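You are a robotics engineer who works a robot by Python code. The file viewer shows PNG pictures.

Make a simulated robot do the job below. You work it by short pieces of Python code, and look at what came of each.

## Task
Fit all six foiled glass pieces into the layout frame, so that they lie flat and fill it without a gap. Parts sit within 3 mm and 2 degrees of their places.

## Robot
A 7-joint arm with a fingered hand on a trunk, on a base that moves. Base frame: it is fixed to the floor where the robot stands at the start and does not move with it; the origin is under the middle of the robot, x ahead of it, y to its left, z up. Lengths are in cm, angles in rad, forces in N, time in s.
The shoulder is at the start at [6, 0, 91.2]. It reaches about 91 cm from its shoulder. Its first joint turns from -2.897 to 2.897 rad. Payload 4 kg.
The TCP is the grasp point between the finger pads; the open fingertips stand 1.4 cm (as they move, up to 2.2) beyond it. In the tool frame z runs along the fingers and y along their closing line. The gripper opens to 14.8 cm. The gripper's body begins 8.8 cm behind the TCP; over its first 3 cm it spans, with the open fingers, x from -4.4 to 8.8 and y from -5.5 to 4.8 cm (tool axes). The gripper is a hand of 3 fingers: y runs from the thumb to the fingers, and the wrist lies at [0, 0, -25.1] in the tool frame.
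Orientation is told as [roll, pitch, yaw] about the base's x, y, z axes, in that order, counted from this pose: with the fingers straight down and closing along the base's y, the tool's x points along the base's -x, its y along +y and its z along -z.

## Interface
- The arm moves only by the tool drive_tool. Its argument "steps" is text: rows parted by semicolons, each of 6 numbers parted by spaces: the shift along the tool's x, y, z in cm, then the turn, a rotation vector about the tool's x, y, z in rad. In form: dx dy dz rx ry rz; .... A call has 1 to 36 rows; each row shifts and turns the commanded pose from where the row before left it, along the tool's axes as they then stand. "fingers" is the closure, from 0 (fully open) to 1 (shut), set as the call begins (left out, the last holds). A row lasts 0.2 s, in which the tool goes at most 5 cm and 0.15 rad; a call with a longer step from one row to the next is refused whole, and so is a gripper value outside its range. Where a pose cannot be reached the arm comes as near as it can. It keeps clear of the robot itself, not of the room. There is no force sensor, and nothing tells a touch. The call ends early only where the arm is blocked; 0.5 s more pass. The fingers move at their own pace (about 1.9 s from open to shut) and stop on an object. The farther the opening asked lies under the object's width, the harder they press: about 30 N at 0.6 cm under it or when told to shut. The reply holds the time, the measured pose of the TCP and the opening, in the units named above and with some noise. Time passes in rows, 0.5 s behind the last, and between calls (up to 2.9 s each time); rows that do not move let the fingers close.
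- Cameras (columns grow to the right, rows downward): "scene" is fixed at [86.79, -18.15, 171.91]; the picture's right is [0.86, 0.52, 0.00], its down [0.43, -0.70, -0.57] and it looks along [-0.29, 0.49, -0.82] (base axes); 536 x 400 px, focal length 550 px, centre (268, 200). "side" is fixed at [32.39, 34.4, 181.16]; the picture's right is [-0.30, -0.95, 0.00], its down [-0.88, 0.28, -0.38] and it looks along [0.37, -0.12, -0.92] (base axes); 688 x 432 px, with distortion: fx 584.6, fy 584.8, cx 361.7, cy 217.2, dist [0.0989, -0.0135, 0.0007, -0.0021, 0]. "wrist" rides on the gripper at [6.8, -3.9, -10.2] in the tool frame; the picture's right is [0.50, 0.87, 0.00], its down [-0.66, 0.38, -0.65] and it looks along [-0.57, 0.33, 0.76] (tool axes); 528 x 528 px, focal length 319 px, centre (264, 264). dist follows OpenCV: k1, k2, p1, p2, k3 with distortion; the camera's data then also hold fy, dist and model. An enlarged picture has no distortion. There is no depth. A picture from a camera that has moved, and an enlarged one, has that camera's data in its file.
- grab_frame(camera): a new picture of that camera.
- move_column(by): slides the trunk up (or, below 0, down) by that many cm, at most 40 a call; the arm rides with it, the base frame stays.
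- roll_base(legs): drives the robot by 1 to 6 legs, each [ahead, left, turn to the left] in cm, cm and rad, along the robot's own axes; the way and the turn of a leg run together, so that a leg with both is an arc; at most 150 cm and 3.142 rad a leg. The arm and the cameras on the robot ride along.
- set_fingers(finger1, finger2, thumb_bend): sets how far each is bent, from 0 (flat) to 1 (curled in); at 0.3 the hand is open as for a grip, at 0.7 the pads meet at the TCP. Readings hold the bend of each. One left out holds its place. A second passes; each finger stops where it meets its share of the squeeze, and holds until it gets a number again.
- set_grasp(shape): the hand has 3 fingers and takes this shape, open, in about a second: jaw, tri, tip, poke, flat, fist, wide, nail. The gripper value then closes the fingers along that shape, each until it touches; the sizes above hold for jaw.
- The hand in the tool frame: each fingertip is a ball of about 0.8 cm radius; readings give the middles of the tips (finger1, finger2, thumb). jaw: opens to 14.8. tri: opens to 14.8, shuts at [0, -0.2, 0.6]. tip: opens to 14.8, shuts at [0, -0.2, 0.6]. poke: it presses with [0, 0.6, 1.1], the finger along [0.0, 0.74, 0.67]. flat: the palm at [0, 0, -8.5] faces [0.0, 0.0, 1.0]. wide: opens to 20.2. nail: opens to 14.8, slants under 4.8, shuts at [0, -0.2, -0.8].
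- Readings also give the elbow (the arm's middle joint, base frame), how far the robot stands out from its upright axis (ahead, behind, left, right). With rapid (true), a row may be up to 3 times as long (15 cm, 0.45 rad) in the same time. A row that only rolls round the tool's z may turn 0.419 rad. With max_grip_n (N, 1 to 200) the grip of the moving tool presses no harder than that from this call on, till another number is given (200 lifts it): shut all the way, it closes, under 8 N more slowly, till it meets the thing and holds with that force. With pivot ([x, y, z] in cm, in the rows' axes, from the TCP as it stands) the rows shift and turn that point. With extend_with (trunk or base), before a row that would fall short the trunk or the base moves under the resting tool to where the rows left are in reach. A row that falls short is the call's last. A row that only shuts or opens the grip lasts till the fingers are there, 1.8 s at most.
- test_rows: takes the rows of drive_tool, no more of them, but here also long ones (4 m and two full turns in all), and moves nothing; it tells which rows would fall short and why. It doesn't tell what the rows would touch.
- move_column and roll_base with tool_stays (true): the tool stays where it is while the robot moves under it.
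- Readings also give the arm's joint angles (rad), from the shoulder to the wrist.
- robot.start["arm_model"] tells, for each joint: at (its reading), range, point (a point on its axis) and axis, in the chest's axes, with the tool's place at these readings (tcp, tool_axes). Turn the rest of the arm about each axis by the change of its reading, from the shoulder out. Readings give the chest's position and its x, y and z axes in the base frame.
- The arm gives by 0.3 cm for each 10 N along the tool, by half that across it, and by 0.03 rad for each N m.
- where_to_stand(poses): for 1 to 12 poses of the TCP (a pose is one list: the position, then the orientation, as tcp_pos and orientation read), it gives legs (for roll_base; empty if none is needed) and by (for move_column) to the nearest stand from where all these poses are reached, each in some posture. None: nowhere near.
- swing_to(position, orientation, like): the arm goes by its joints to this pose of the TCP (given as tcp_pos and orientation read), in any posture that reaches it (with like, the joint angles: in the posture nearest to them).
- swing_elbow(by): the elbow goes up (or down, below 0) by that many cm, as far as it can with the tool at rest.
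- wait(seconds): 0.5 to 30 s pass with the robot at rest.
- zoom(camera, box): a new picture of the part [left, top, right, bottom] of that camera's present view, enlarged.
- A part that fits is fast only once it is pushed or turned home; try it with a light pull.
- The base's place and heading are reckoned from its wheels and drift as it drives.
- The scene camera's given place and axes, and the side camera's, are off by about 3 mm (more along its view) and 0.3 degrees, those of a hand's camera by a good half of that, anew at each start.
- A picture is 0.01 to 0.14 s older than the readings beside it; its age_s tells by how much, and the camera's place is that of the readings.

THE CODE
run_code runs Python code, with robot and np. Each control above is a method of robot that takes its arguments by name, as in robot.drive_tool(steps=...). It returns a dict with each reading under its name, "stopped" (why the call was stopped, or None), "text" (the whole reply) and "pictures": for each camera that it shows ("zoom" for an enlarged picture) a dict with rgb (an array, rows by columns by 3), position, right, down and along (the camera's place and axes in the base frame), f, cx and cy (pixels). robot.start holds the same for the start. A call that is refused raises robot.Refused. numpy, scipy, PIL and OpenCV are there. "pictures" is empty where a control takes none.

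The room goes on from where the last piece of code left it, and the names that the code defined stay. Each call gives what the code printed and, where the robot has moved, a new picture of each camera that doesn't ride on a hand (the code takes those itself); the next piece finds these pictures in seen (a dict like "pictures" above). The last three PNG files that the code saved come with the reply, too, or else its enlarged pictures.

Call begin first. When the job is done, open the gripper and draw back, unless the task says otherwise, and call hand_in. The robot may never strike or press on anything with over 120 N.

Request:
begin()

```text
The code runs in /workdir/runs/start0.
time_s: 0.0
tcp_pos: [45.78, 1.82, 114.45]
orientation: [0.001, 0.001, 0.0]
width: 14.8
shape: jaw
bend: [0.3, 0.3, 0.3]
fingertips: [[7.12, 4.14, 0.59], [-7.12, 4.08, 0.6], [-0.04, -8.25, 0.55]]
joint angles: [0.274, 0.264, 0.485, 0.906, -0.133, 1.997, -1.429]
elbow: [17.9, -1.91, 122.82]
trunk travel left (down, up): [-34.7, 24.3]
robot x, y, heading: [0.0, -0.23, 0.001]
stands out: [53.9, 28.5, 33.9, 26.1]
chest position: [0.01, 0.01, 91.2]
chest axes: [[1.0, 0.0, 0.0], [0.0, 1.0, -0.0001], [0.0, 0.0001, 1.0]]
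at 0 s; pictures: scene, side
```

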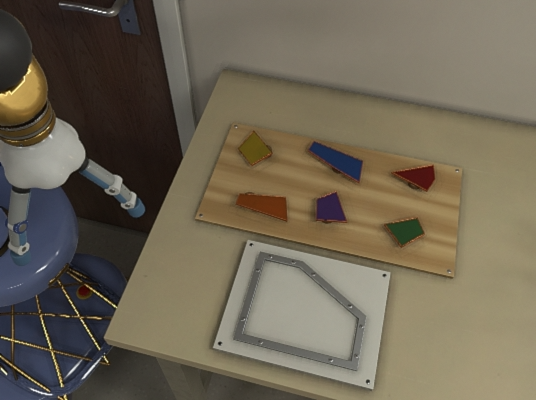

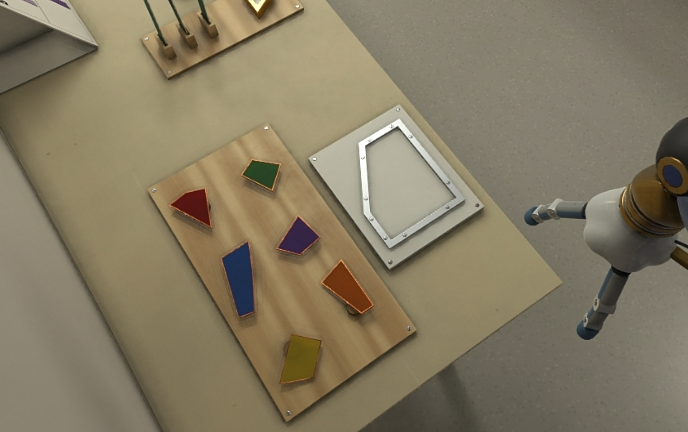

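```python
import pprint
s=robot.start
for k,v in s.items():
    if k=='pictures':
        for c,p in v.items():
            print(c,{a:(b if a!='rgb' else b.shape) for a,b in p.items()})
    else: print(k,v)
r=robot.zoom(camera='side',box=[140,100,500,430])
r2=robot.zoom(camera='scene',box=[180,110,480,400])
r3=robot.grab_frame(camera='wrist')
from PIL import Image
Image.fromarray(r['pictures']['zoom']['rgb']).save('a.png')
Image.fromarray(r2['pictures']['zoom']['rgb']).save('b.png')
Image.fromarray(r3['pictures']['wrist']['rgb']).save('c.png')
for x in (r,r2,r3):
    for c,p in x['pictures'].items():
        print(c,{a:(b if a!='rgb' else b.shape) for a,b in p.items()})
print(r['text'])
```

```text
stopped None
text time_s: 0.0
tcp_pos: [45.78, 1.82, 114.45]
orientation: [0.001, 0.001, 0.0]
width: 14.8
shape: jaw
bend: [0.3, 0.3, 0.3]
fingertips: [[7.12, 4.14, 0.59], [-7.12, 4.08, 0.6], [-0.04, -8.25, 0.55]]
joint angles: [0.274, 0.264, 0.485, 0.906, -0.133, 1.997, -1.429]
elbow: [17.9, -1.91, 122.82]
trunk travel left (down, up): [-34.7, 24.3]
robot x, y, heading: [0.0, -0.23, 0.001]
stands out: [53.9, 28.5, 33.9, 26.1]
chest position: [0.01, 0.01, 91.2]
chest axes: [[1.0, 0.0, 0.0], [0.0, 1.0, -0.0001], [0.0, 0.0001, 1.0]]
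time_s 0.0
tcp_pos [45.78, 1.82, 114.45]
orientation [0.001, 0.001, 0.0]
width 14.8
shape jaw
bend [0.3, 0.3, 0.3]
fingertips [[7.12, 4.14, 0.59], [-7.12, 4.08, 0.6], [-0.04, -8.25, 0.55]]
joint angles [0.274, 0.264, 0.485, 0.906, -0.133, 1.997, -1.429]
elbow [17.9, -1.91, 122.82]
trunk travel left (down, up) [-34.7, 24.3]
robot x, y, heading [0.0, -0.23, 0.001]
stands out [53.9, 28.5, 33.9, 26.1]
chest position [0.01, 0.01, 91.2]
chest axes [[1.0, 0.0, 0.0], [0.0, 1.0, -0.0001], [0.0, 0.0001, 1.0]]
scene {'position': array([ 86.79, -18.15, 171.91]), 'right': array([0.8551, 0.5185, 0.    ]), 'down': array([ 0.4265, -0.7033, -0.5687]), 'along': array([-0.2949,  0.4863, -0.8225]), 'f': 549.5, 'cx': 268.0, 'cy': 200.0, 'age_s': 0.031, 'rgb': (400, 536, 3)}
wrist {'position': array([ 38.86,  -2.05, 124.79]), 'right': array([-4.987e-01,  8.668e-01,  7.000e-04]), 'down': array([0.6563, 0.3771, 0.6534]), 'along': array([ 0.5661,  0.3264, -0.757 ]), 'f': 318.7, 'cx': 264.0, 'cy': 264.0, 'age_s': 0.038, 'rgb': (528, 528, 3)}
side {'position': array([ 32.39,  34.4 , 181.16]), 'right': array([-0.2992, -0.9542,  0.    ]), 'down': array([-0.881 ,  0.2763, -0.3842]), 'along': array([ 0.3666, -0.115 , -0.9233]), 'f': 584.6, 'cx': 361.7, 'cy': 217.2, 'fy': 584.8, 'dist': array([ 0.0989, -0.0135,  0.0007, -0.0021,  0.    ]), 'model': 'radial', 'age_s': 0.051, 'rgb': (432, 688, 3)}
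arm_model {'at': [0.27419, 0.26389, 0.48433, 0.90652, -0.13334, 1.99648, -1.42995], 'range': [[-2.86234, 2.86234], [-1.46608, 2.05949], [-2.56563, 2.56563], [0.03491, 2.56563], [-2.86234, 2.86234], [-2.00713, 2.00713], [-3.00197, 3.00197]], 'point': [[6.0, 0.0, -16.17], [6.0, -0.01, 0.02], [8.53, -0.72, 9.77], [17.91, -1.59, 31.67], [25.82, -0.97, 39.25], [45.65, 1.83, 48.34], [45.65, 1.83, 41.34]], 'axis': [[0.0, 0.0001, -1.0], [0.2708, 0.9626, 0.0001], [0.251, -0.0707, 0.9654], [-0.1931, 0.9736, 0.1215], [0.9016, 0.1272, 0.4135], [-0.1399, 0.9902, 0.0004], [0.0006, 0.0004, -1.0]], 'slides': [False, False, False, False, False, False, False], 'tcp': [45.66, 1.84, 23.27], 'tool_axes': [[-1.0, 0.0005, -0.0006], [0.0005, 1.0, 0.0004], [0.0006, 0.0004, -1.0]]}
zoom {'position': array([ 32.39,  34.4 , 181.16]), 'right': array([-0.2992, -0.9542,  0.    ]), 'down': array([-0.881 ,  0.2763, -0.3842]), 'along': array([ 0.3666, -0.115 , -0.9233]), 'f': 775.7, 'cx': 397.2, 'cy': 154.7, 'age_s': 0.051, 'rgb': (433, 688, 3)}
zoom {'position': array([ 86.79, -18.15, 171.91]), 'right': array([0.8551, 0.5185, 0.    ]), 'down': array([ 0.4265, -0.7033, -0.5687]), 'along': array([-0.2949,  0.4863, -0.8225]), 'f': 757.9, 'cx': 182.5, 'cy': 124.1, 'age_s': 0.031, 'rgb': (400, 536, 3)}
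wrist {'position': array([ 38.86,  -2.05, 124.79]), 'right': array([-4.987e-01,  8.668e-01,  7.000e-04]), 'down': array([0.6563, 0.3771, 0.6534]), 'along': array([ 0.5661,  0.3264, -0.757 ]), 'f': 318.7, 'cx': 264.0, 'cy': 264.0, 'age_s': 0.038, 'rgb': (528, 528, 3)}
1.33 times; it has an f, cx and cy of its own
at 0 s; pictures: a.png, b.png, c.png
```

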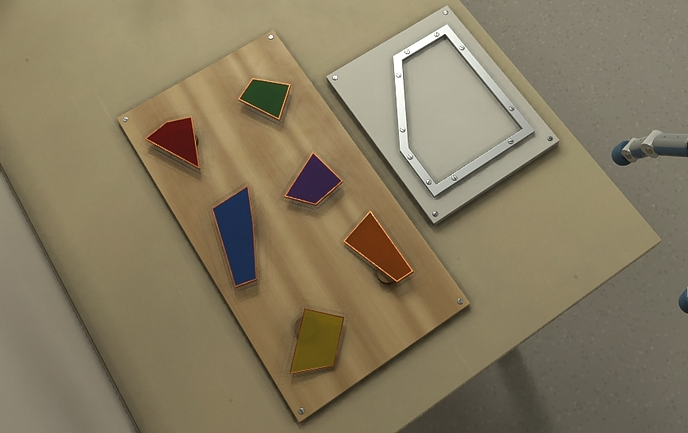

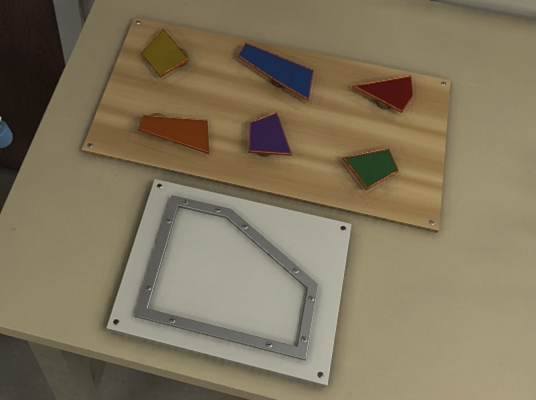

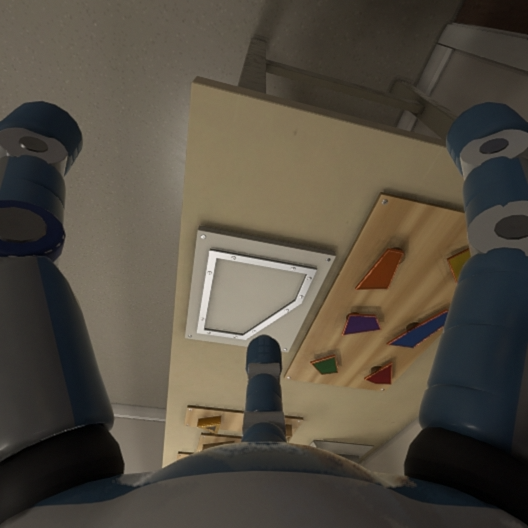

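```python
import cv2, pickle
def zoom(cam,box):
    return robot.zoom(camera=cam,box=[int(b) for b in box])['pictures']['zoom']
def save(name,img):
    Image.fromarray(img).save(name)
cs={'yellow':(300,359),'blue':(239,279),'red':(192,207),'green':(262,174),'purple':(298,236),'orange':(348,287)}
cc={'yellow':(255,148),'blue':(335,161),'red':(415,178),'green':(405,231),'purple':(330,208),'orange':(262,206)}
Z={}
for k in cs:
    x,y=cs[k]; Z['side',k]=zoom('side',[x-72,y-45,x+72,y+45])
    x,y=cc[k]; Z['scene',k]=zoom('scene',[x-45,y-34,x+45,y+34])
Z['side','frame']=zoom('side',[300,105,540,260])
Z['scene','frame']=zoom('scene',[210,240,400,385])
for cam in ('side','scene'):
    ims=[Z[cam,k]['rgb'] for k in cs]
    print([i.shape for i in ims])
    save(cam+'_all.png',np.vstack([np.hstack(ims[0:2]),np.hstack(ims[2:4]),np.hstack(ims[4:6])]))
a=Z['side','frame']['rgb'];b=Z['scene','frame']['rgb']
im=np.zeros((433,688+536,3),np.uint8); im[:a.shape[0],:a.shape[1]]=a; im[:b.shape[0],688:688+b.shape[1]]=b
save('fr.png',im)
```

```text
[(433, 688, 3), (433, 688, 3), (433, 688, 3), (433, 688, 3), (433, 688, 3), (433, 688, 3)]
[(400, 536, 3), (400, 536, 3), (400, 536, 3), (400, 536, 3), (400, 536, 3), (400, 536, 3)]
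at 0 s; pictures: side_all.png, scene_all.png, fr.png
```

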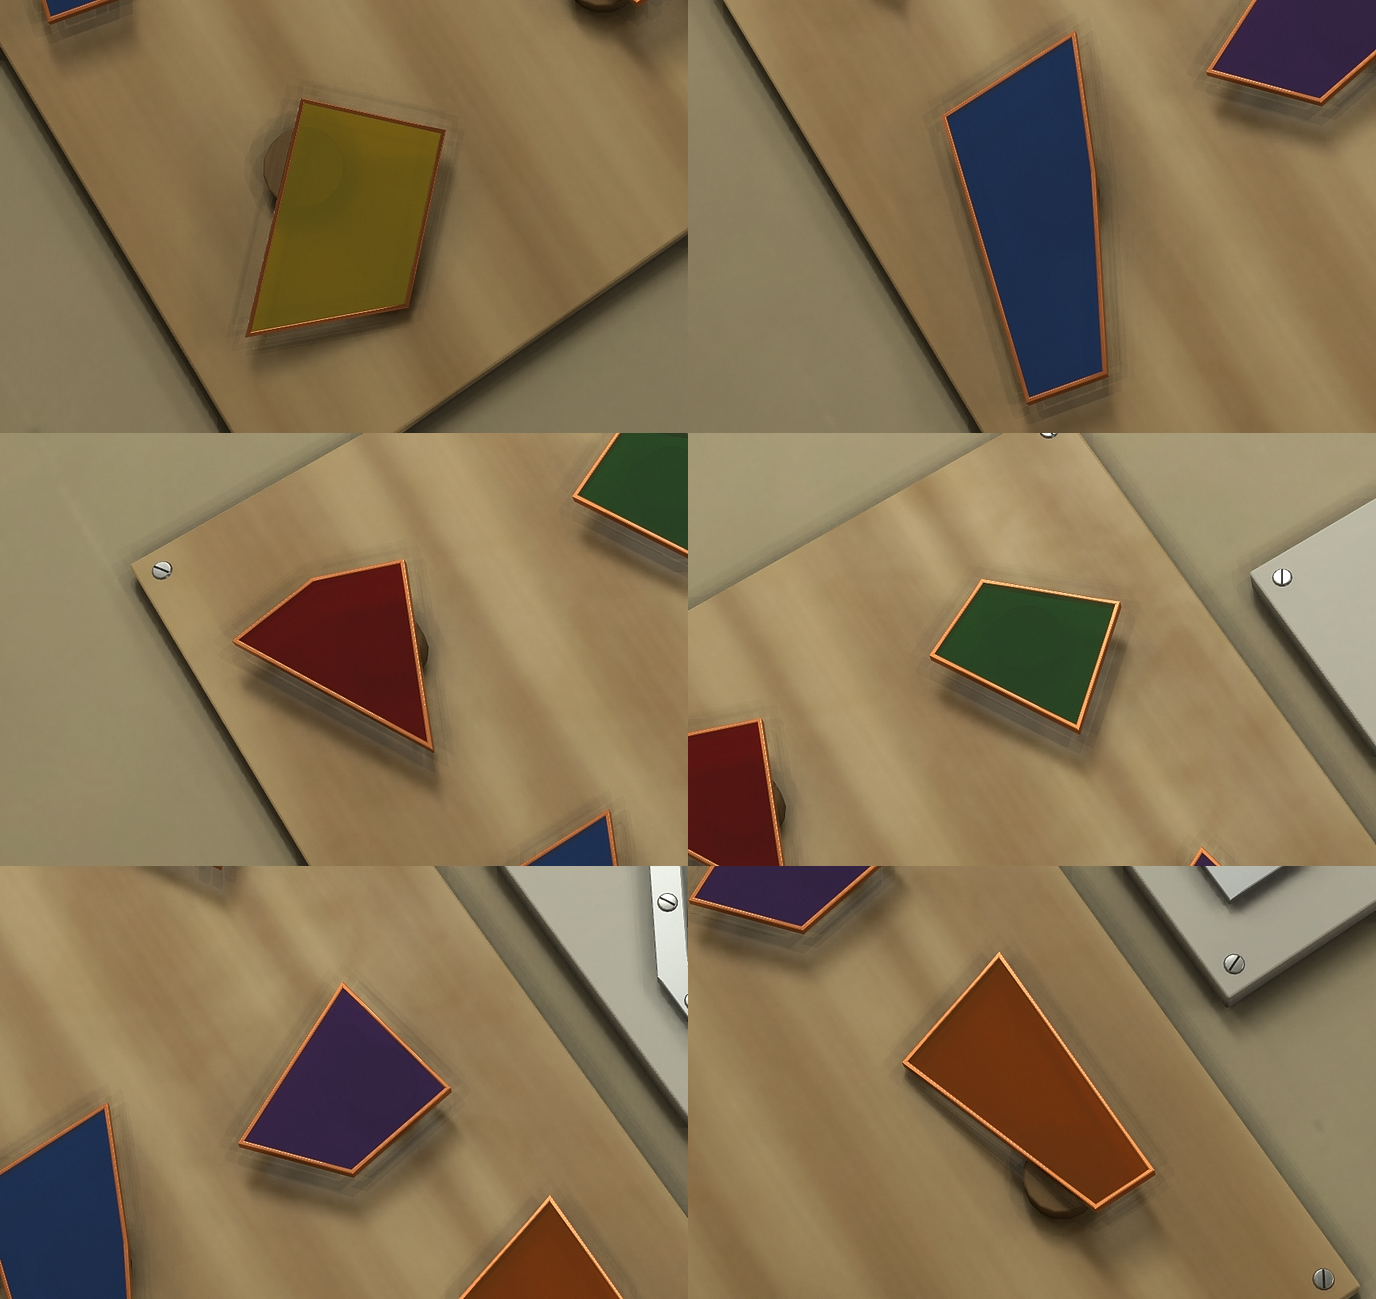

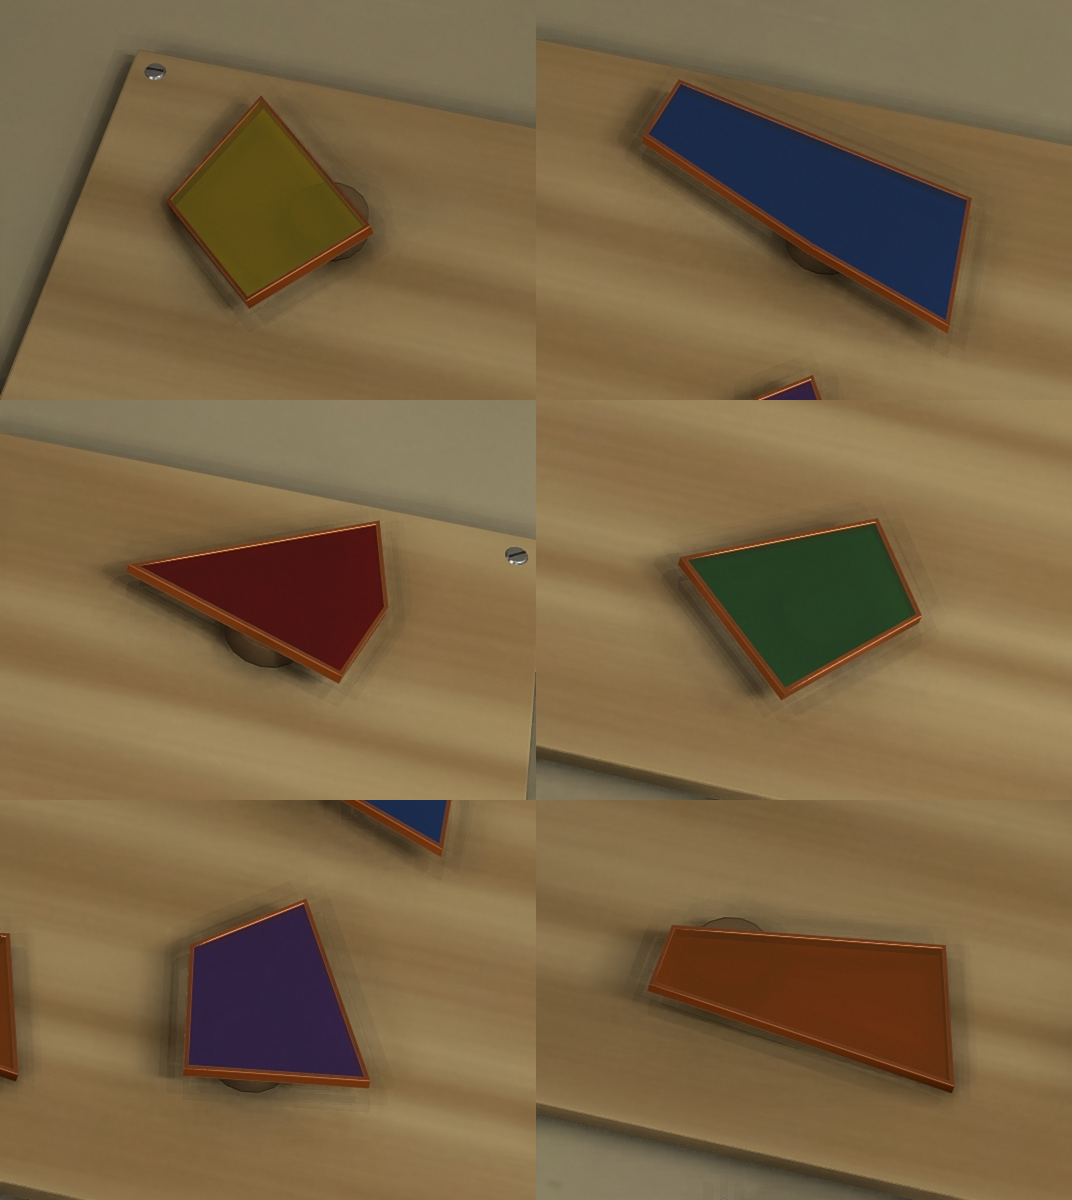

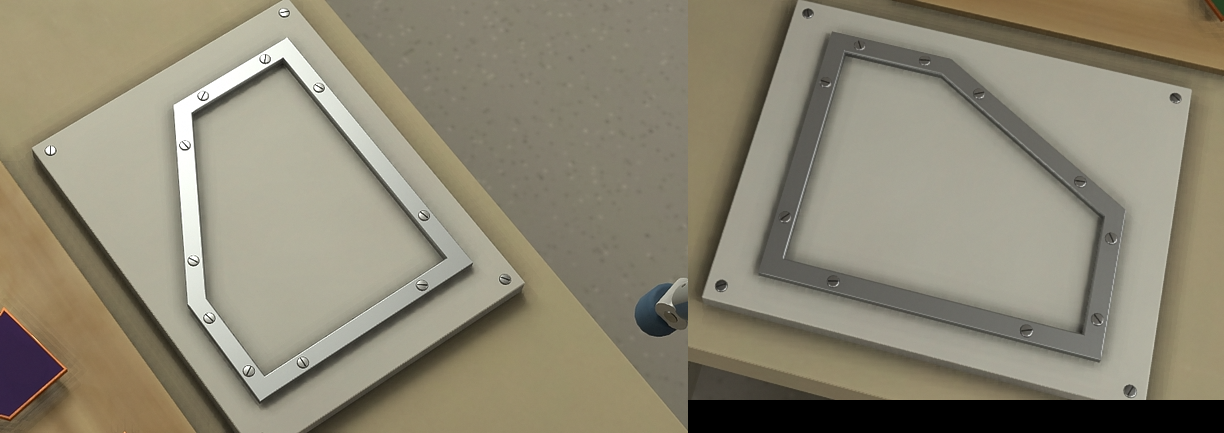

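```python
def ray(p,uv):
    d=p['along']+p['right']*(uv[0]-p['cx'])/p['f']+p['down']*(uv[1]-p['cy'])/p['f']
    return np.array(p['position'],float),d/np.linalg.norm(d)
def proj(p,X):
    X=np.atleast_2d(X)-p['position']
    z=X@p['along']
    return np.stack([p['cx']+p['f']*(X@p['right'])/z,p['cy']+p['f']*(X@p['down'])/z],1)
def tri(rs):
    A=np.zeros((3,3));b=np.zeros(3)
    for o,d in rs:
        M=np.eye(3)-np.outer(d,d);A+=M;b+=M@o
    X=np.linalg.solve(A,b)
    return X,max(np.linalg.norm((np.eye(3)-np.outer(d,d))@(X-o)) for o,d in rs)
def onz(p,uv,z):
    o,d=ray(p,uv);return o+d*(z-o[2])/d[2]
names=list(cs)
sideC={'yellow':[(301,99),(446,130),(410,307),(246,336)],
'blue':[(1075,32),(1108,374),(1028,402),(944,116)],
'red':[(404,560),(433,747),(234,640),(312,578)],
'green':[(982,579),(1120,602),(1080,729),(930,655)],
'purple':[(342,982),(451,1088),(353,1172),(239,1142)],
'orange':[(999,952),(1155,1170),(1096,1208),(903,1061)]}
sceneC={'yellow':[(372,229),(249,300),(167,202),(261,96)],
'blue':[(948,324),(643,136),(679,80),(971,199)],
'red':[(340,676),(128,566),(379,521),(388,606)],
'green':[(920,614),(782,692),(679,559),(878,519)],
'purple':[(369,1080),(184,1068),(191,945),(306,899)],
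'orange':[(953,1085),(649,985),(673,926),(946,946)]}
np.set_printoptions(precision=2,suppress=True,linewidth=150)
P0={}
for i,k in enumerate(names):
    P0[k]=[]
    for a,b in zip(sideC[k],sceneC[k]):
        a=(a[0]-688*(i%2),a[1]-433*(i//2));b=(b[0]-536*(i%2),b[1]-400*(i//2))
        X,e=tri([ray(Z['side',k],a),ray(Z['scene',k],b)])
        P0[k].append(X);print(k,X,round(e,2))
    P0[k]=np.array(P0[k])
    print('  edges',np.linalg.norm(np.roll(P0[k],-1,0)-P0[k],axis=1))
fs=[(284,58),(447,258),(265,376),(208,301),(192,109)]
fc=[(1084,333),(783,261),(845,53),(941,76),(1104,217)]
F0=[]
for a,b in zip(fs,fc):
    X,e=tri([ray(Z['side','frame'],a),ray(Z['scene','frame'],(b[0]-688,b[1]))]);F0.append(X);print('frame',X,e)
F0=np.array(F0);print(np.linalg.norm(np.roll(F0,-1,0)-F0,axis=1))
for a,b in [((284,13),(1130,391)),((505,279),(721,286)),((50,150),(1175,98)),((265,59),(1097,319)),((203,96),(1111,238)),((424,215),(833,281)),((249,371),(860,45))]:
    print(tri([ray(Z['side','frame'],a),ray(Z['scene','frame'],(b[0]-688,b[1]))]))
print(tri([ray(Z['side','red'],(161,570-433)),ray(Z['scene','red'],(516,555-400))]))
```

```text
yellow [52.92 39.3  91.16] 0.06
yellow [50.76 35.19 90.48] 0.1
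yellow [45.89 37.8  89.68] 0.09
yellow [46.44 42.87 90.39] 0.05
  edges [4.7  5.58 5.15 7.44]
blue [69.95 42.07 90.61] 0.01
blue [58.07 43.79 90.59] 0.05
blue [57.94 46.48 90.63] 0.05
blue [68.37 47.01 90.54] 0.03
  edges [12.    2.69 10.44  5.19]
red [81.39 46.82 90.46] 0.04
red [74.03 47.3  90.55] 0.04
red [80.14 53.16 90.5 ] 0.01
red [81.65 50.07 90.53] 0.02
  edges [7.38 8.46 3.44 3.26]
green [84.45 38.03 90.58] 0.06
green [82.04 33.48 90.59] 0.06
green [77.59 36.11 90.55] 0.04
green [82.08 40.54 90.48] 0.03
  edges [5.14 5.17 6.31 3.45]
purple [71.9  33.19 90.61] 0.02
purple [66.97 30.66 90.64] 0.01
purple [65.03 34.68 90.67] 0.02
purple [67.24 38.1  90.62] 0.0
  edges [5.54 4.46 4.08 6.77]
orange [62.53 28.47 89.69] 0.0
orange [53.32 25.88 91.27] 0.04
orange [52.72 28.11 91.21] 0.06
orange [59.78 32.71 89.77] 0.03
  edges [9.7  2.31 8.55 5.05]
frame [83.46 11.52 90.27] 0.0038984802449067778
frame [67.2   6.52 90.07] 0.017299341124688037
frame [63.26 19.58 90.06] 0.0121898603529679
frame [68.98 21.32 89.85] 0.0466716598586148
frame [81.55 18.21 90.29] 0.12649417298068477
[17.02 13.64  5.98 12.95  6.96]
(array([86.99, 10.23, 89.66]), np.float64(0.06060089297428559))
(array([64.94,  3.58, 89.79]), np.float64(0.00018661714929015145))
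(array([81.81, 27.56, 89.62]), np.float64(0.08500899740202605))
(array([83.76, 12.66, 90.19]), np.float64(0.055769446748862715))
(array([82.38, 17.28, 90.16]), np.float64(0.05053901239441314))
(array([70.25,  6.91, 90.32]), np.float64(0.010814933696089966))
(array([63.8 , 20.43, 90.25]), np.float64(0.0325780317983657))
(array([84.36, 55.43, 89.07]), np.float64(0.05604411082935095))
at 0 s; pictures: none, as the robot has not moved
```

```python
import matplotlib
```

```text
Traceback (most recent call last):
  File "code4", line 2, in <module>
    import matplotlib
ModuleNotFoundError: No module named 'matplotlib'
at 0 s; pictures: none, as the robot has not moved
```

```python
np.set_printoptions(precision=2,suppress=True,linewidth=150)
def flat(P):
    c=P.mean(0);u,s,vt=np.linalg.svd(P-c);n=vt[2]*np.sign(vt[2][2])
    ax=np.cross(n,[0,0,1]);sn=np.linalg.norm(ax)
    R=cv2.Rodrigues(ax/sn*np.arcsin(sn))[0]
    return ((P-c)@R.T)[:,:2],c,n
def area(Q): return 0.5*np.sum(Q[:,0]*np.roll(Q[:,1],-1)-Q[:,1]*np.roll(Q[:,0],-1))
def angs(Q):
    a=np.roll(Q,1,0)-Q;b=np.roll(Q,-1,0)-Q
    return np.degrees(np.arccos((a*b).sum(1)/np.linalg.norm(a,axis=1)/np.linalg.norm(b,axis=1)))
def lens(Q): return np.linalg.norm(np.roll(Q,-1,0)-Q,axis=1)
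kk=onz(Z['side','blue'],(1094-688,175),90.6)
Pb=np.vstack([P0['blue'][0],kk,P0['blue'][1:]]);P0['blue']=Pb
tot=0
for k in names:
    Q,c,n=flat(P0[k]);print(k,'n',n,'area',area(Q),'len',lens(Q),'ang',angs(Q));tot+=area(Q)
F=np.array([onz(Z['side','frame'],a,90.1)[:2] for a in fs])
print(tot,area(F),lens(F),angs(F),F)
save('a.png',zoom('side',[200,235,280,325])['rgb'])
```

```text
yellow n [-0.18 -0.09  0.98] area -30.94307239409188 len [4.7  5.58 5.15 7.44] ang [ 90.21  90.76 110.42  68.61]
blue n [0.   0.01 1.  ] area -43.16717576612078 len [ 5.21  6.8   2.69 10.44  5.19] ang [ 66.1  176.28 102.64  90.12 104.86]
red n [ 0.01 -0.    1.  ] area -25.89644570893989 len [7.38 8.46 3.44 3.26] ang [ 90.86  47.5   72.42 149.22]
green n [-0.01  0.01  1.  ] area -24.150971864256856 len [5.14 5.17 6.31 3.45] ang [108.84  87.42  75.1   88.65]
purple n [0.01 0.   1.  ] area -25.75284835675082 len [5.54 4.46 4.07 6.77] ang [ 73.68  88.65 121.27  76.4 ]
orange n [0.15 0.07 0.99] area -32.761232910213735 len [9.7  2.31 8.55 5.05] ang [ 72.84  89.17 107.92  90.07]
-182.67174700037395 -197.90206723177494 [17.09 13.62  5.87 13.27  7.01] [ 91.9   90.09  90.44 149.3  118.27] [[83.56 11.48]
 [67.2   6.54]
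 [63.24 19.58]
 [68.85 21.33]
 [81.76 18.26]]
at 0 s; pictures: a.png
```

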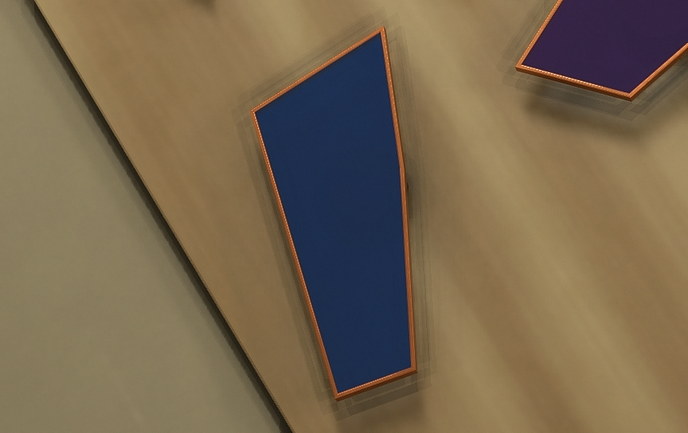

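```python
S0=robot.start['pictures']
X,e=tri([ray(zoom('side',[500,240,620,330]),(344,216)),ray(S0['scene'],(105,341))])
pz=zoom('side',[500,240,620,330]);save('a.png',pz['rgb'])
pz2=zoom('scene',[0,100,260,400]);save('b.png',pz2['rgb'])
print(tri([ray(S0['wrist'],(193,82)),ray(S0['scene'],(105,341))]))
print(onz(S0['scene'],(222,69),88),onz(S0['scene'],(105,341),88),onz(S0['scene'],(340,399),88))
poses=[[*P0[k].mean(0)[:2],91.2,0,0,0] for k in names]+[[80,13,90.5,0,0,0],[66,15,90.5,0,0,0],[79,49,100,0,0,0]]
r=robot.where_to_stand(poses=[[float(x) for x in p] for p in poses]);print(r['text'])
r=robot.where_to_stand(poses=[[80,13,90.5,0,0,0],[66,15,90.5,0,0,0],[80,13,100,0,0,0]]);print(r['text'])
```

```text
(array([48.71, -4.84, 87.85]), np.float64(0.11608069280954383))
[29.6  56.43 88.  ] [48.74 -4.98 88.  ] [84.47  6.29 88.  ]
legs: [[90.0, 0.0, 0.0], [0.0, 0.0, 1.571]]
by: 0.0
legs: [[45.0, -30.0, 0.0]]
by: 20.0
at 0 s; pictures: scene, side, a.png, b.png
```

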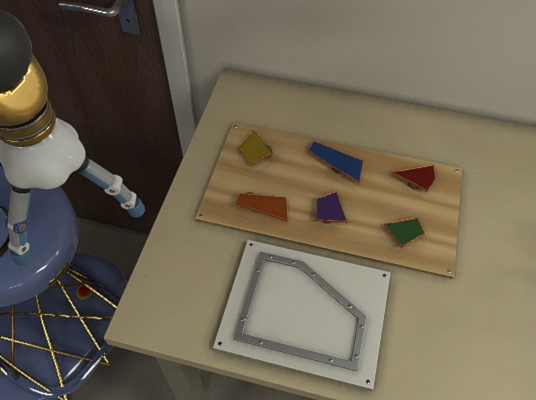

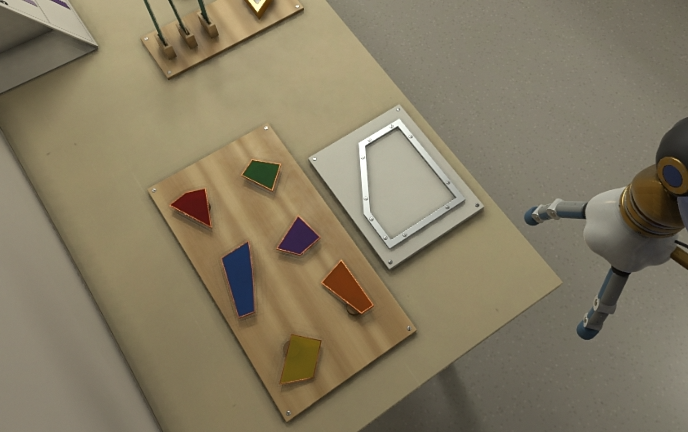

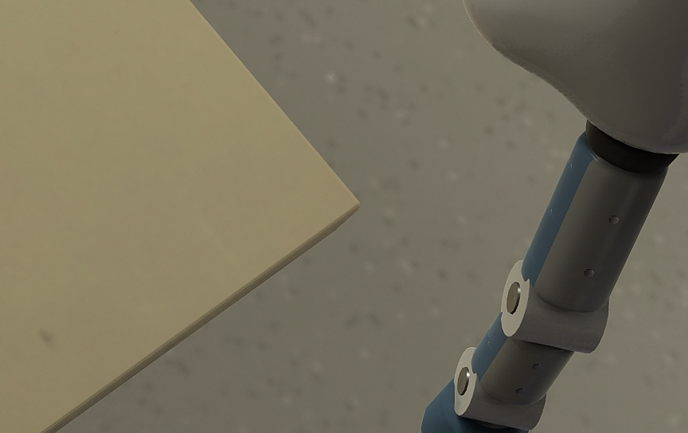

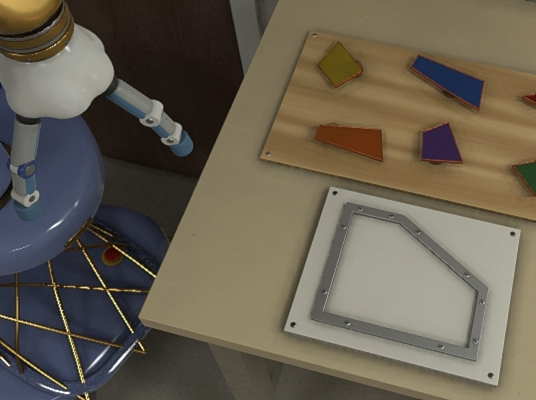

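```python
from scipy.spatial.transform import Rotation as Rot
R0=np.diag([-1.,1,-1])
last={'r':robot.start}
def rec(r):
    if 'tcp_pos' in r: last['r']=r
    if r.get('stopped'): print('STOPPED',r['stopped'])
    return r
def Rof(o): return Rot.from_euler('xyz',o).as_matrix()@R0
def oof(R): return Rot.from_matrix(R@R0.T).as_euler('xyz')
def pose(r=None):
    r=r or last['r'];return np.array(r['tcp_pos'],float),Rof(r['orientation'])
def rows_to(p0,Ra,p1,Rb,step=3.0,rstep=0.12,n=None):
    rv=Rot.from_matrix(Ra.T@Rb).as_rotvec()
    if n is None: n=max(1,int(np.ceil(max(np.linalg.norm(p1-p0)/step,np.linalg.norm(rv)/rstep))))
    rows=[];R=Ra.copy();dR=Rot.from_rotvec(rv/n).as_matrix()
    for i in range(n):
        rows.append([*(R.T@(p1-p0)/n),*(rv/n)]);R=R@dR
    return rows
def txt(rows): return '; '.join(' '.join('%.4f'%x for x in r) for r in rows)
def drive(rows,**kw):
    for i in range(0,len(rows),36):
        r=rec(robot.drive_tool(steps=txt(rows[i:i+36]),**kw))
        if r.get('stopped'): break
    return r
def show(r=None):
    r=r or last['r']
    print({k:r[k] for k in ('time_s','tcp_pos','orientation','width','bend','fingertips','joint angles','robot x, y, heading','trunk travel left (down, up)')})
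def goto(p,o,step=3.0,rstep=0.12,**kw):
    p0,Ra=pose()
    Rb=Rof(o) if np.ndim(o)==1 else o
    return drive(rows_to(p0,Ra,np.array(p,float),Rb,step,rstep),**kw)
def wrist(): return robot.grab_frame(camera='wrist')['pictures']['wrist']
W0=wrist()
r=goto([45.8,1.8,114.5],[0,0,0]);
print(robot.test_rows(steps='0 0 0 0 0 2.0')['text'])
print(robot.test_rows(steps='0 0 0 0 0 -2.0')['text'])
r=drive([[0,0,0,0,0,0.3]]*4);show()
W1=wrist()
r=drive([[0,0,0,0,0,0.3]]*4);show()
W2=wrist()
r=drive([[0,0,0,0,0,0.3]]*4);show()
W3=wrist()
save('a.png',np.hstack([W1['rgb'],W2['rgb'],W3['rgb']]))
print(r['text'])
```

```text
every row is in reach
fingertips at the last pose, as now bent (base frame): [[52.4, 6.6, 113.9], [46.5, -6.3, 113.9], [38.2, 5.2, 113.9]]
would fall short: row 1 (row 1: joint 6, 7 at its end (1 is at the shoulder); short by 0.1 cm and 0.314 rad; another posture of the arm reaches the last pose; with extend_with the robot looks for a place from which the rows are in reach)
fingertips at the last pose, as now bent (base frame): [[44.9, -6.3, 113.9], [39.0, 6.6, 113.9], [53.1, 5.2, 113.9]]
{'time_s': 1.8, 'tcp_pos': [45.84, 1.8, 114.63], 'orientation': [-0.003, -0.001, -1.204], 'width': 14.8, 'bend': [0.3, 0.3, 0.3], 'fingertips': [[7.12, 4.14, 0.59], [-7.12, 4.08, 0.6], [-0.04, -8.25, 0.55]], 'joint angles': [0.161, 0.257, 0.311, 0.897, -0.087, 1.998, -0.26], 'robot x, y, heading': [0.0, -0.23, 0.001], 'trunk travel left (down, up)': [-34.7, 24.3]}
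{'time_s': 3.2, 'tcp_pos': [45.73, 1.96, 114.53], 'orientation': [0.0, 0.002, -2.406], 'width': 14.8, 'bend': [0.3, 0.3, 0.3], 'fingertips': [[7.12, 4.14, 0.59], [-7.12, 4.08, 0.6], [-0.04, -8.25, 0.55]], 'joint angles': [0.054, 0.25, 0.148, 0.897, -0.038, 1.995, 0.908], 'robot x, y, heading': [0.0, -0.23, 0.001], 'trunk travel left (down, up)': [-34.7, 24.3]}
{'time_s': 4.3, 'tcp_pos': [45.74, 1.93, 114.5], 'orientation': [-0.003, -0.002, 2.678], 'width': 14.8, 'bend': [0.3, 0.3, 0.3], 'fingertips': [[7.12, 4.14, 0.59], [-7.12, 4.08, 0.6], [-0.04, -8.25, 0.55]], 'joint angles': [-0.051, 0.248, -0.009, 0.897, 0.005, 1.997, 2.079], 'robot x, y, heading': [0.0, -0.23, 0.001], 'trunk travel left (down, up)': [-34.7, 24.3]}
time_s: 4.3
tcp_pos: [45.74, 1.93, 114.5]
orientation: [-0.003, -0.002, 2.678]
width: 14.8
shape: jaw
bend: [0.3, 0.3, 0.3]
fingertips: [[7.12, 4.14, 0.59], [-7.12, 4.08, 0.6], [-0.04, -8.25, 0.55]]
joint angles: [-0.051, 0.248, -0.009, 0.897, 0.005, 1.997, 2.079]
elbow: [17.62, 0.64, 123.17]
joints allow a turn about the tool's z of: [0.873, -5.236]
trunk travel left (down, up): [-34.7, 24.3]
robot x, y, heading: [0.0, -0.23, 0.001]
stands out: [56.6, 28.5, 33.9, 26.1]
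chest position: [0.02, 0.01, 91.2]
chest axes: [[1.0, 0.0, -0.0001], [0.0, 1.0, -0.0001], [0.0001, 0.0001, 1.0]]
at 4 s; pictures: scene, side, a.png
```

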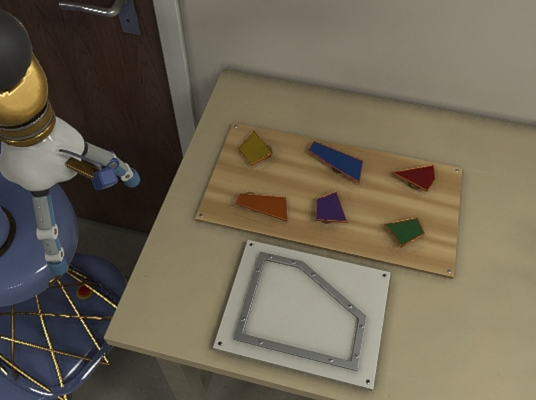

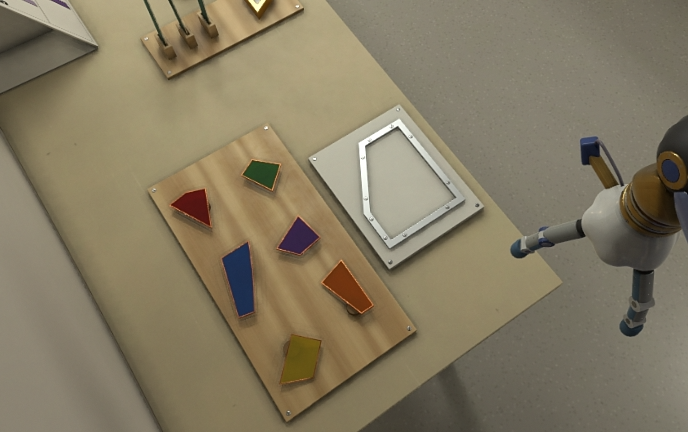

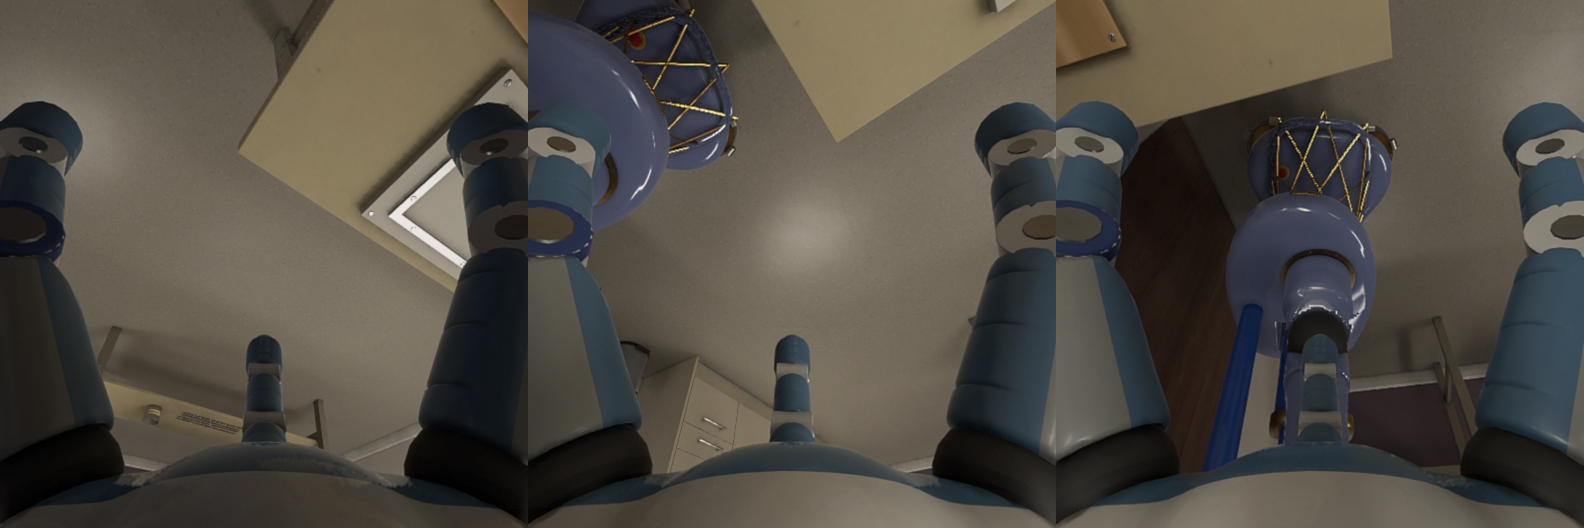

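```python
print('desk legs',onz(W1,(116,328),0),onz(W1,(320,401),0))
print('cabinet',onz(W2,(697-528,357),0),onz(W2,(640-528,345),0),onz(W2,(970-528,318),0),onz(W2,(745-528,400),0))
print('W3 leg',onz(W3,(1437-1056,318),0))
print('table leg',onz(W0,(258,38),0),onz(W0,(400,82),0),onz(W1,(283,28),0))
for p in (W0,W1,W2,W3): print(p['position'],p['along'])
print('table edge',onz(W0,(166,430),87.9),onz(W0,(193,82),87.9),onz(W0,(445,145),87.9))
# disc silhouette fit
pts3=[(246,193),(170,275),(320,275),(190,218),(303,218)]
pts2=[(138,100),(100,45),(128,185),(75,222),(30,18)]
from scipy.optimize import least_squares
def res(x):
    out=[]
    for p,pts in ((W3,pts3),(W2,pts2)):
        for uv in pts:
            X=onz(p,uv,x[0]);out.append(np.hypot(X[0]-x[2],X[1])-x[1])
    for uv in [(77,225),(70,195),(60,275),(20,302)]:
        X=onz(S0['scene'],uv,x[0]);out.append(np.hypot(X[0]-x[2],X[1])-x[1])
    return out
f=least_squares(res,[65,20,0]);print(f.x,f.fun)
r=drive([[0,0,0,0,0,-0.3]]*6);W4=wrist()
r=drive([[0,0,0,0,0,-0.3]]*3);W5=wrist();show()
save('a.png',np.hstack([W4['rgb'],W5['rgb']]))
```

```text
desk legs [ 106.24 -167.44    0.  ] [ 267.97 -119.61    0.  ]
cabinet [ -72.86 -154.52    0.  ] [-102.   -130.53    0.  ] [ 105.17 -167.31   -0.  ] [ -65.77 -222.01    0.  ]
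W3 leg [-92.99 -77.18   0.  ]
table leg [50.12  2.31  0.  ] [36.48 51.07  0.  ] [50.6  5.1  0. ]
[ 38.86  -2.05 124.79] [ 0.57  0.33 -0.76]
[ 39.75   6.73 124.79] [ 0.51 -0.41 -0.76]
[ 48.05   9.22 124.8 ] [-0.2  -0.62 -0.76]
[ 53.6    2.36 124.78] [-0.65 -0.04 -0.76]
table edge [132.77  20.63  87.9 ] [48.73 -4.73 87.9 ] [40.25 22.94 87.9 ]
[78.32 14.63 13.94] [ 0.37  4.46 -3.1   1.55 -2.68  0.52  2.5  -5.35 -2.85  2.15  0.85  2.58  0.1  -1.1 ]
{'time_s': 7.1, 'tcp_pos': [45.65, 1.85, 114.55], 'orientation': [0.005, 0.002, -0.896], 'width': 14.8, 'bend': [0.3, 0.3, 0.3], 'fingertips': [[7.12, 4.14, 0.59], [-7.12, 4.08, 0.6], [-0.04, -8.25, 0.55]], 'joint angles': [0.152, 0.251, 0.293, 0.902, -0.075, 1.993, -0.572], 'robot x, y, heading': [0.0, -0.23, 0.001], 'trunk travel left (down, up)': [-34.7, 24.3]}
at 7 s; pictures: scene, side, a.png
```

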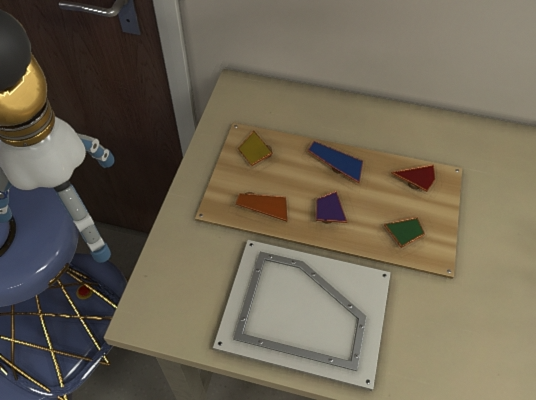

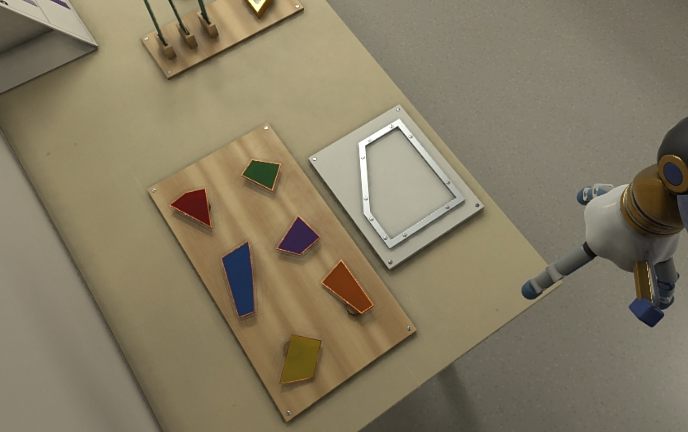

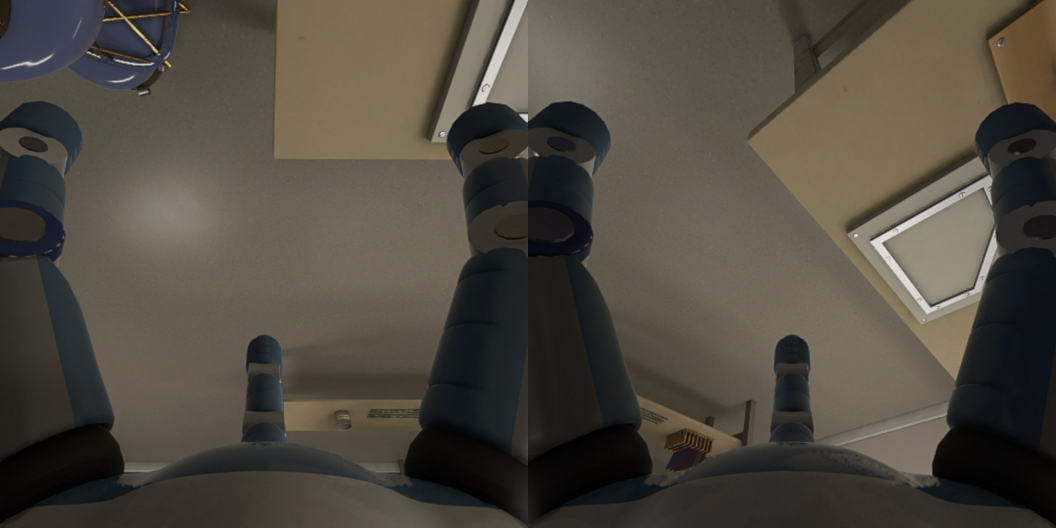

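```python
def zoomat(cam,X,half_cm=None,fac=6):
    p=S0[cam]
    uv=proj(p,X)[0]
    if cam=='side':
        x=(uv[0]-p['cx'])/p['f'];y=(uv[1]-p['cy'])/p['f'];r2=x*x+y*y
        s=1+0.0989*r2-0.0135*r2*r2
        uv=np.array([p['cx']+p['f']*x*s,p['cy']+p['f']*y*s]);W,H=688,432
    else: W,H=536,400
    w,h=W/fac/2,H/fac/2
    x0=np.clip(uv[0]-w,0,W-2*w);y0=np.clip(uv[1]-h,0,H-2*h)
    return zoom(cam,[x0,y0,x0+2*w,y0+2*h])
ZF={}
for i in range(5):
    for cam in ('side','scene'):
        ZF[cam,i]=zoomat(cam,[*F[i],90.0])
def crop(p,X,h=70,s=3):
    uv=proj(p,X)[0]
    M=np.array([[s,0,h*s-s*uv[0]],[0,s,h*s-s*uv[1]]],float)
    return cv2.warpAffine(p['rgb'],M,(2*h*s,2*h*s),flags=cv2.INTER_CUBIC)
save('a.png',np.vstack([np.hstack([crop(ZF[cam,i],[*F[i],90.0],50,3) for i in range(5)]) for cam in ('side','scene')]))
ZP={}
for k in names:
    for cam in ('side','scene'):
        ZP[cam,k]=zoomat(cam,P0[k].mean(0),fac=6 if (k!='blue' or cam=='scene') else 5)
save('b.png',np.vstack([np.hstack([crop(ZP[cam,'green'],P0['green'][i],30,5) for i in range(4)]) for cam in ('side','scene')]))
print(ZP['side','green']['f'],ZP['scene','green']['f'])
```

```text
3525.2 3280.6
at 7 s; pictures: a.png, b.png
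```

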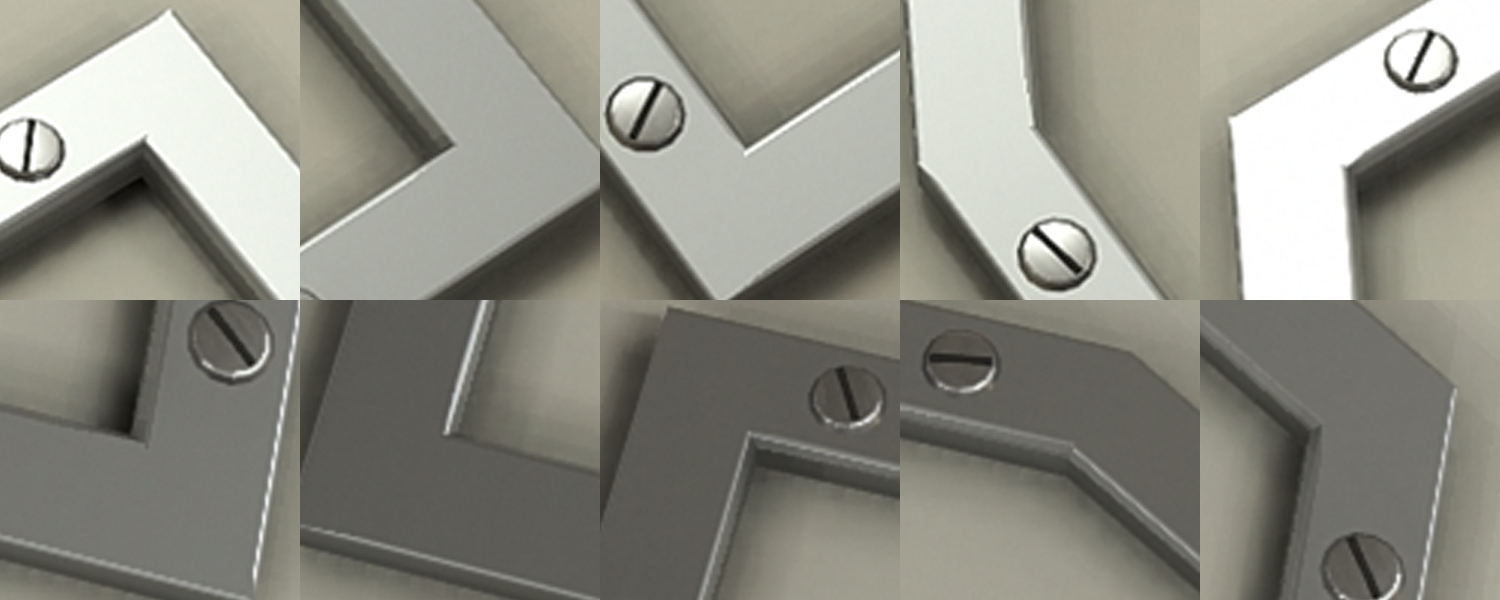

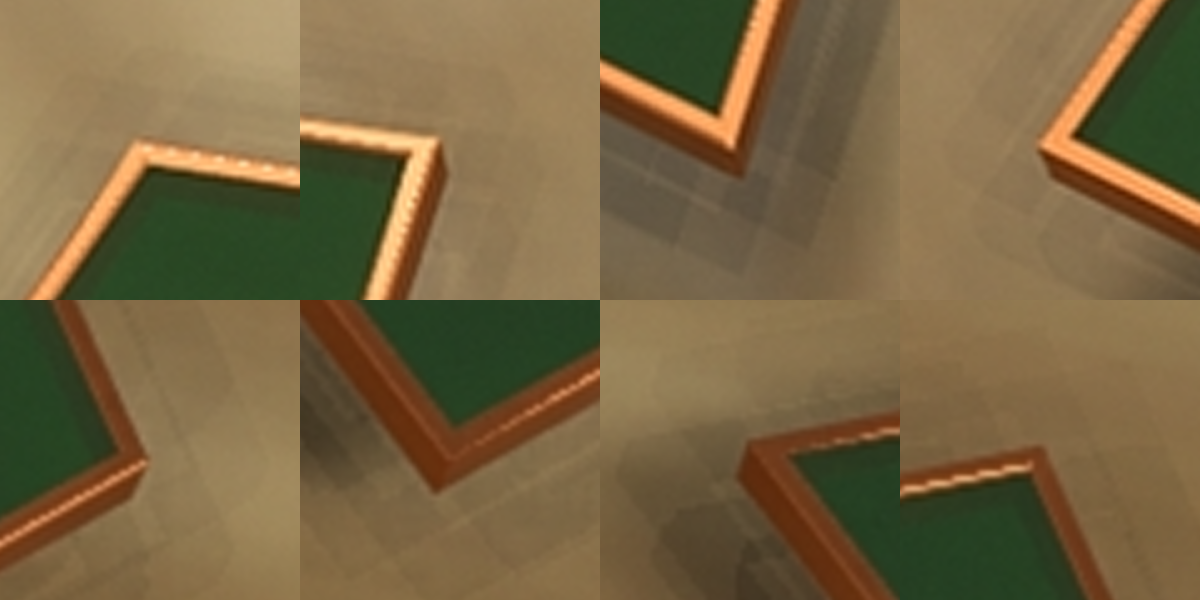

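```python
from scipy.ndimage import map_coordinates, gaussian_filter1d
def samp(img,uv):
    uv=np.asarray(uv);sh=uv.shape[:-1];q=uv.reshape(-1,2)
    o=np.stack([map_coordinates(img[...,c].astype(np.float32),[q[:,1]-0.5,q[:,0]-0.5],order=1,mode='nearest') for c in range(3)],1)
    return o.reshape(*sh,3)
def inset(Q,w):
    # clockwise polygon (2D), positive w shrinks
    n=len(Q);s=np.sign(area(Q));d=np.roll(Q,-1,0)-Q;d/=np.linalg.norm(d,axis=1)[:,None]
    N=s*np.stack([-d[:,1],d[:,0]],1);c=(N*Q).sum(1)+w
    return np.array([np.linalg.solve([N[i-1],N[i]],[c[i-1],c[i]]) for i in range(n)])
def fitline(P):
    keep=np.ones(len(P),bool)
    for it in range(5):
        c=P[keep].mean(0);n=np.linalg.svd(P[keep]-c)[2][1];e=(P-c)@n
        keep=np.abs(e)<max(0.3,2.0*np.std(e[keep]))
    return n,n@c,np.std(e[keep])
def glass_edges(p,V,inn=0.35,out=0.3,ns=30,m=0.12):
    # V: 3D predicted inner outline; returns per edge subpixel points where the glass colour ends
    img=p['rgb'];uv=proj(p,V);cen=uv.mean(0);sc=p['f']/np.linalg.norm(V.mean(0)-p['position']);res=[]
    for i in range(len(V)):
        a,b=uv[i],uv[(i+1)%len(V)];d=(b-a)/np.linalg.norm(b-a);n=np.array([d[1],-d[0]])
        if n@((a+b)/2-cen)<0:n=-n
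        ts=np.arange(-inn*sc,out*sc,0.25);pts=[]
        for s in np.linspace(m,1-m,ns):
            q=a+s*(b-a)
            pr=np.mean([samp(img,q+d*j+ts[:,None]*n) for j in(-1,0,1)],0)
            rch=pr[:,0]
            g=np.gradient(gaussian_filter1d(rch,3))
            j0=np.argmax(g>max(0.45*g.max(),0.4))
            j=j0
            while j<len(g)-1 and g[j+1]>g[j]: j+=1
            if 0<j<len(g)-1:
                o=0.5*(g[j-1]-g[j+1])/(g[j-1]-2*g[j]+g[j+1]+1e-9)
                pts.append(q+(ts[j]+o*0.25)*n)
        res.append(np.array(pts))
    return res
def lift(Q,c,n):
    ax=np.cross([0,0,1],n);sn=np.linalg.norm(ax)
    R=cv2.Rodrigues(ax/sn*np.arcsin(sn))[0] if sn>1e-9 else np.eye(3)
    return np.c_[Q,np.zeros(len(Q))]@R.T+c
def draw(p,polys,pts=None,s=1,col=(0,255,255)):
    im=cv2.resize(p['rgb'],None,fx=s,fy=s,interpolation=cv2.INTER_CUBIC).copy()
    for V in polys:
        uv=proj(p,V)*s-0.5
        cv2.polylines(im,[np.round(uv*16).astype(np.int32)],True,col,1,cv2.LINE_AA,4)
    if pts is not None:
        for q in pts:
            cv2.circle(im,tuple(np.round((q*s-0.5)*16).astype(int).tolist()),12,(255,255,255),-1,cv2.LINE_AA,4)
    return im
EP={};ims={'side':[],'scene':[]}
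for k in names:
    Q,c,n=flat(P0[k]);V=lift(inset(Q,0.16),c,n)
    for cam in ('side','scene'):
        E=glass_edges(ZP[cam,k],V);EP[cam,k]=E
        print(k,cam,[round(fitline(e)[2],2) for e in E])
        im=draw(ZP[cam,k],[],np.vstack(E));ims[cam].append(im)
save('a.png',np.vstack([np.hstack(ims['side'][i:i+2]) for i in (0,2,4)]))
save('b.png',np.vstack([np.hstack(ims['scene'][i:i+2]) for i in (0,2,4)]))
```

```text
yellow side [np.float64(0.09), np.float64(0.08), np.float64(0.09), np.float64(1.37)]
yellow scene [np.float64(0.01), np.float64(0.05), np.float64(0.04), np.float64(1.99)]
blue side [np.float64(0.04), np.float64(0.05), np.float64(0.02), np.float64(0.01), np.float64(0.02)]
blue scene [np.float64(0.03), np.float64(0.02), np.float64(0.02), np.float64(0.03), np.float64(0.05)]
red side [np.float64(0.04), np.float64(0.03), np.float64(0.03), np.float64(0.05)]
red scene [np.float64(0.07), np.float64(0.06), np.float64(0.05), np.float64(0.03)]
green side [np.float64(0.11), np.float64(0.04), np.float64(0.03), np.float64(0.04)]
green scene [np.float64(0.03), np.float64(0.03), np.float64(0.02), np.float64(0.03)]
purple side [np.float64(0.14), np.float64(0.04), np.float64(0.02), np.float64(0.03)]
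purple scene [np.float64(0.06), np.float64(0.06), np.float64(0.02), np.float64(0.03)]
orange side [np.float64(0.09), np.float64(0.06), np.float64(0.05), np.float64(0.07)]
orange scene [np.float64(0.05), np.float64(0.07), np.float64(0.09), np.float64(0.07)]
at 7 s; pictures: a.png, b.png
```

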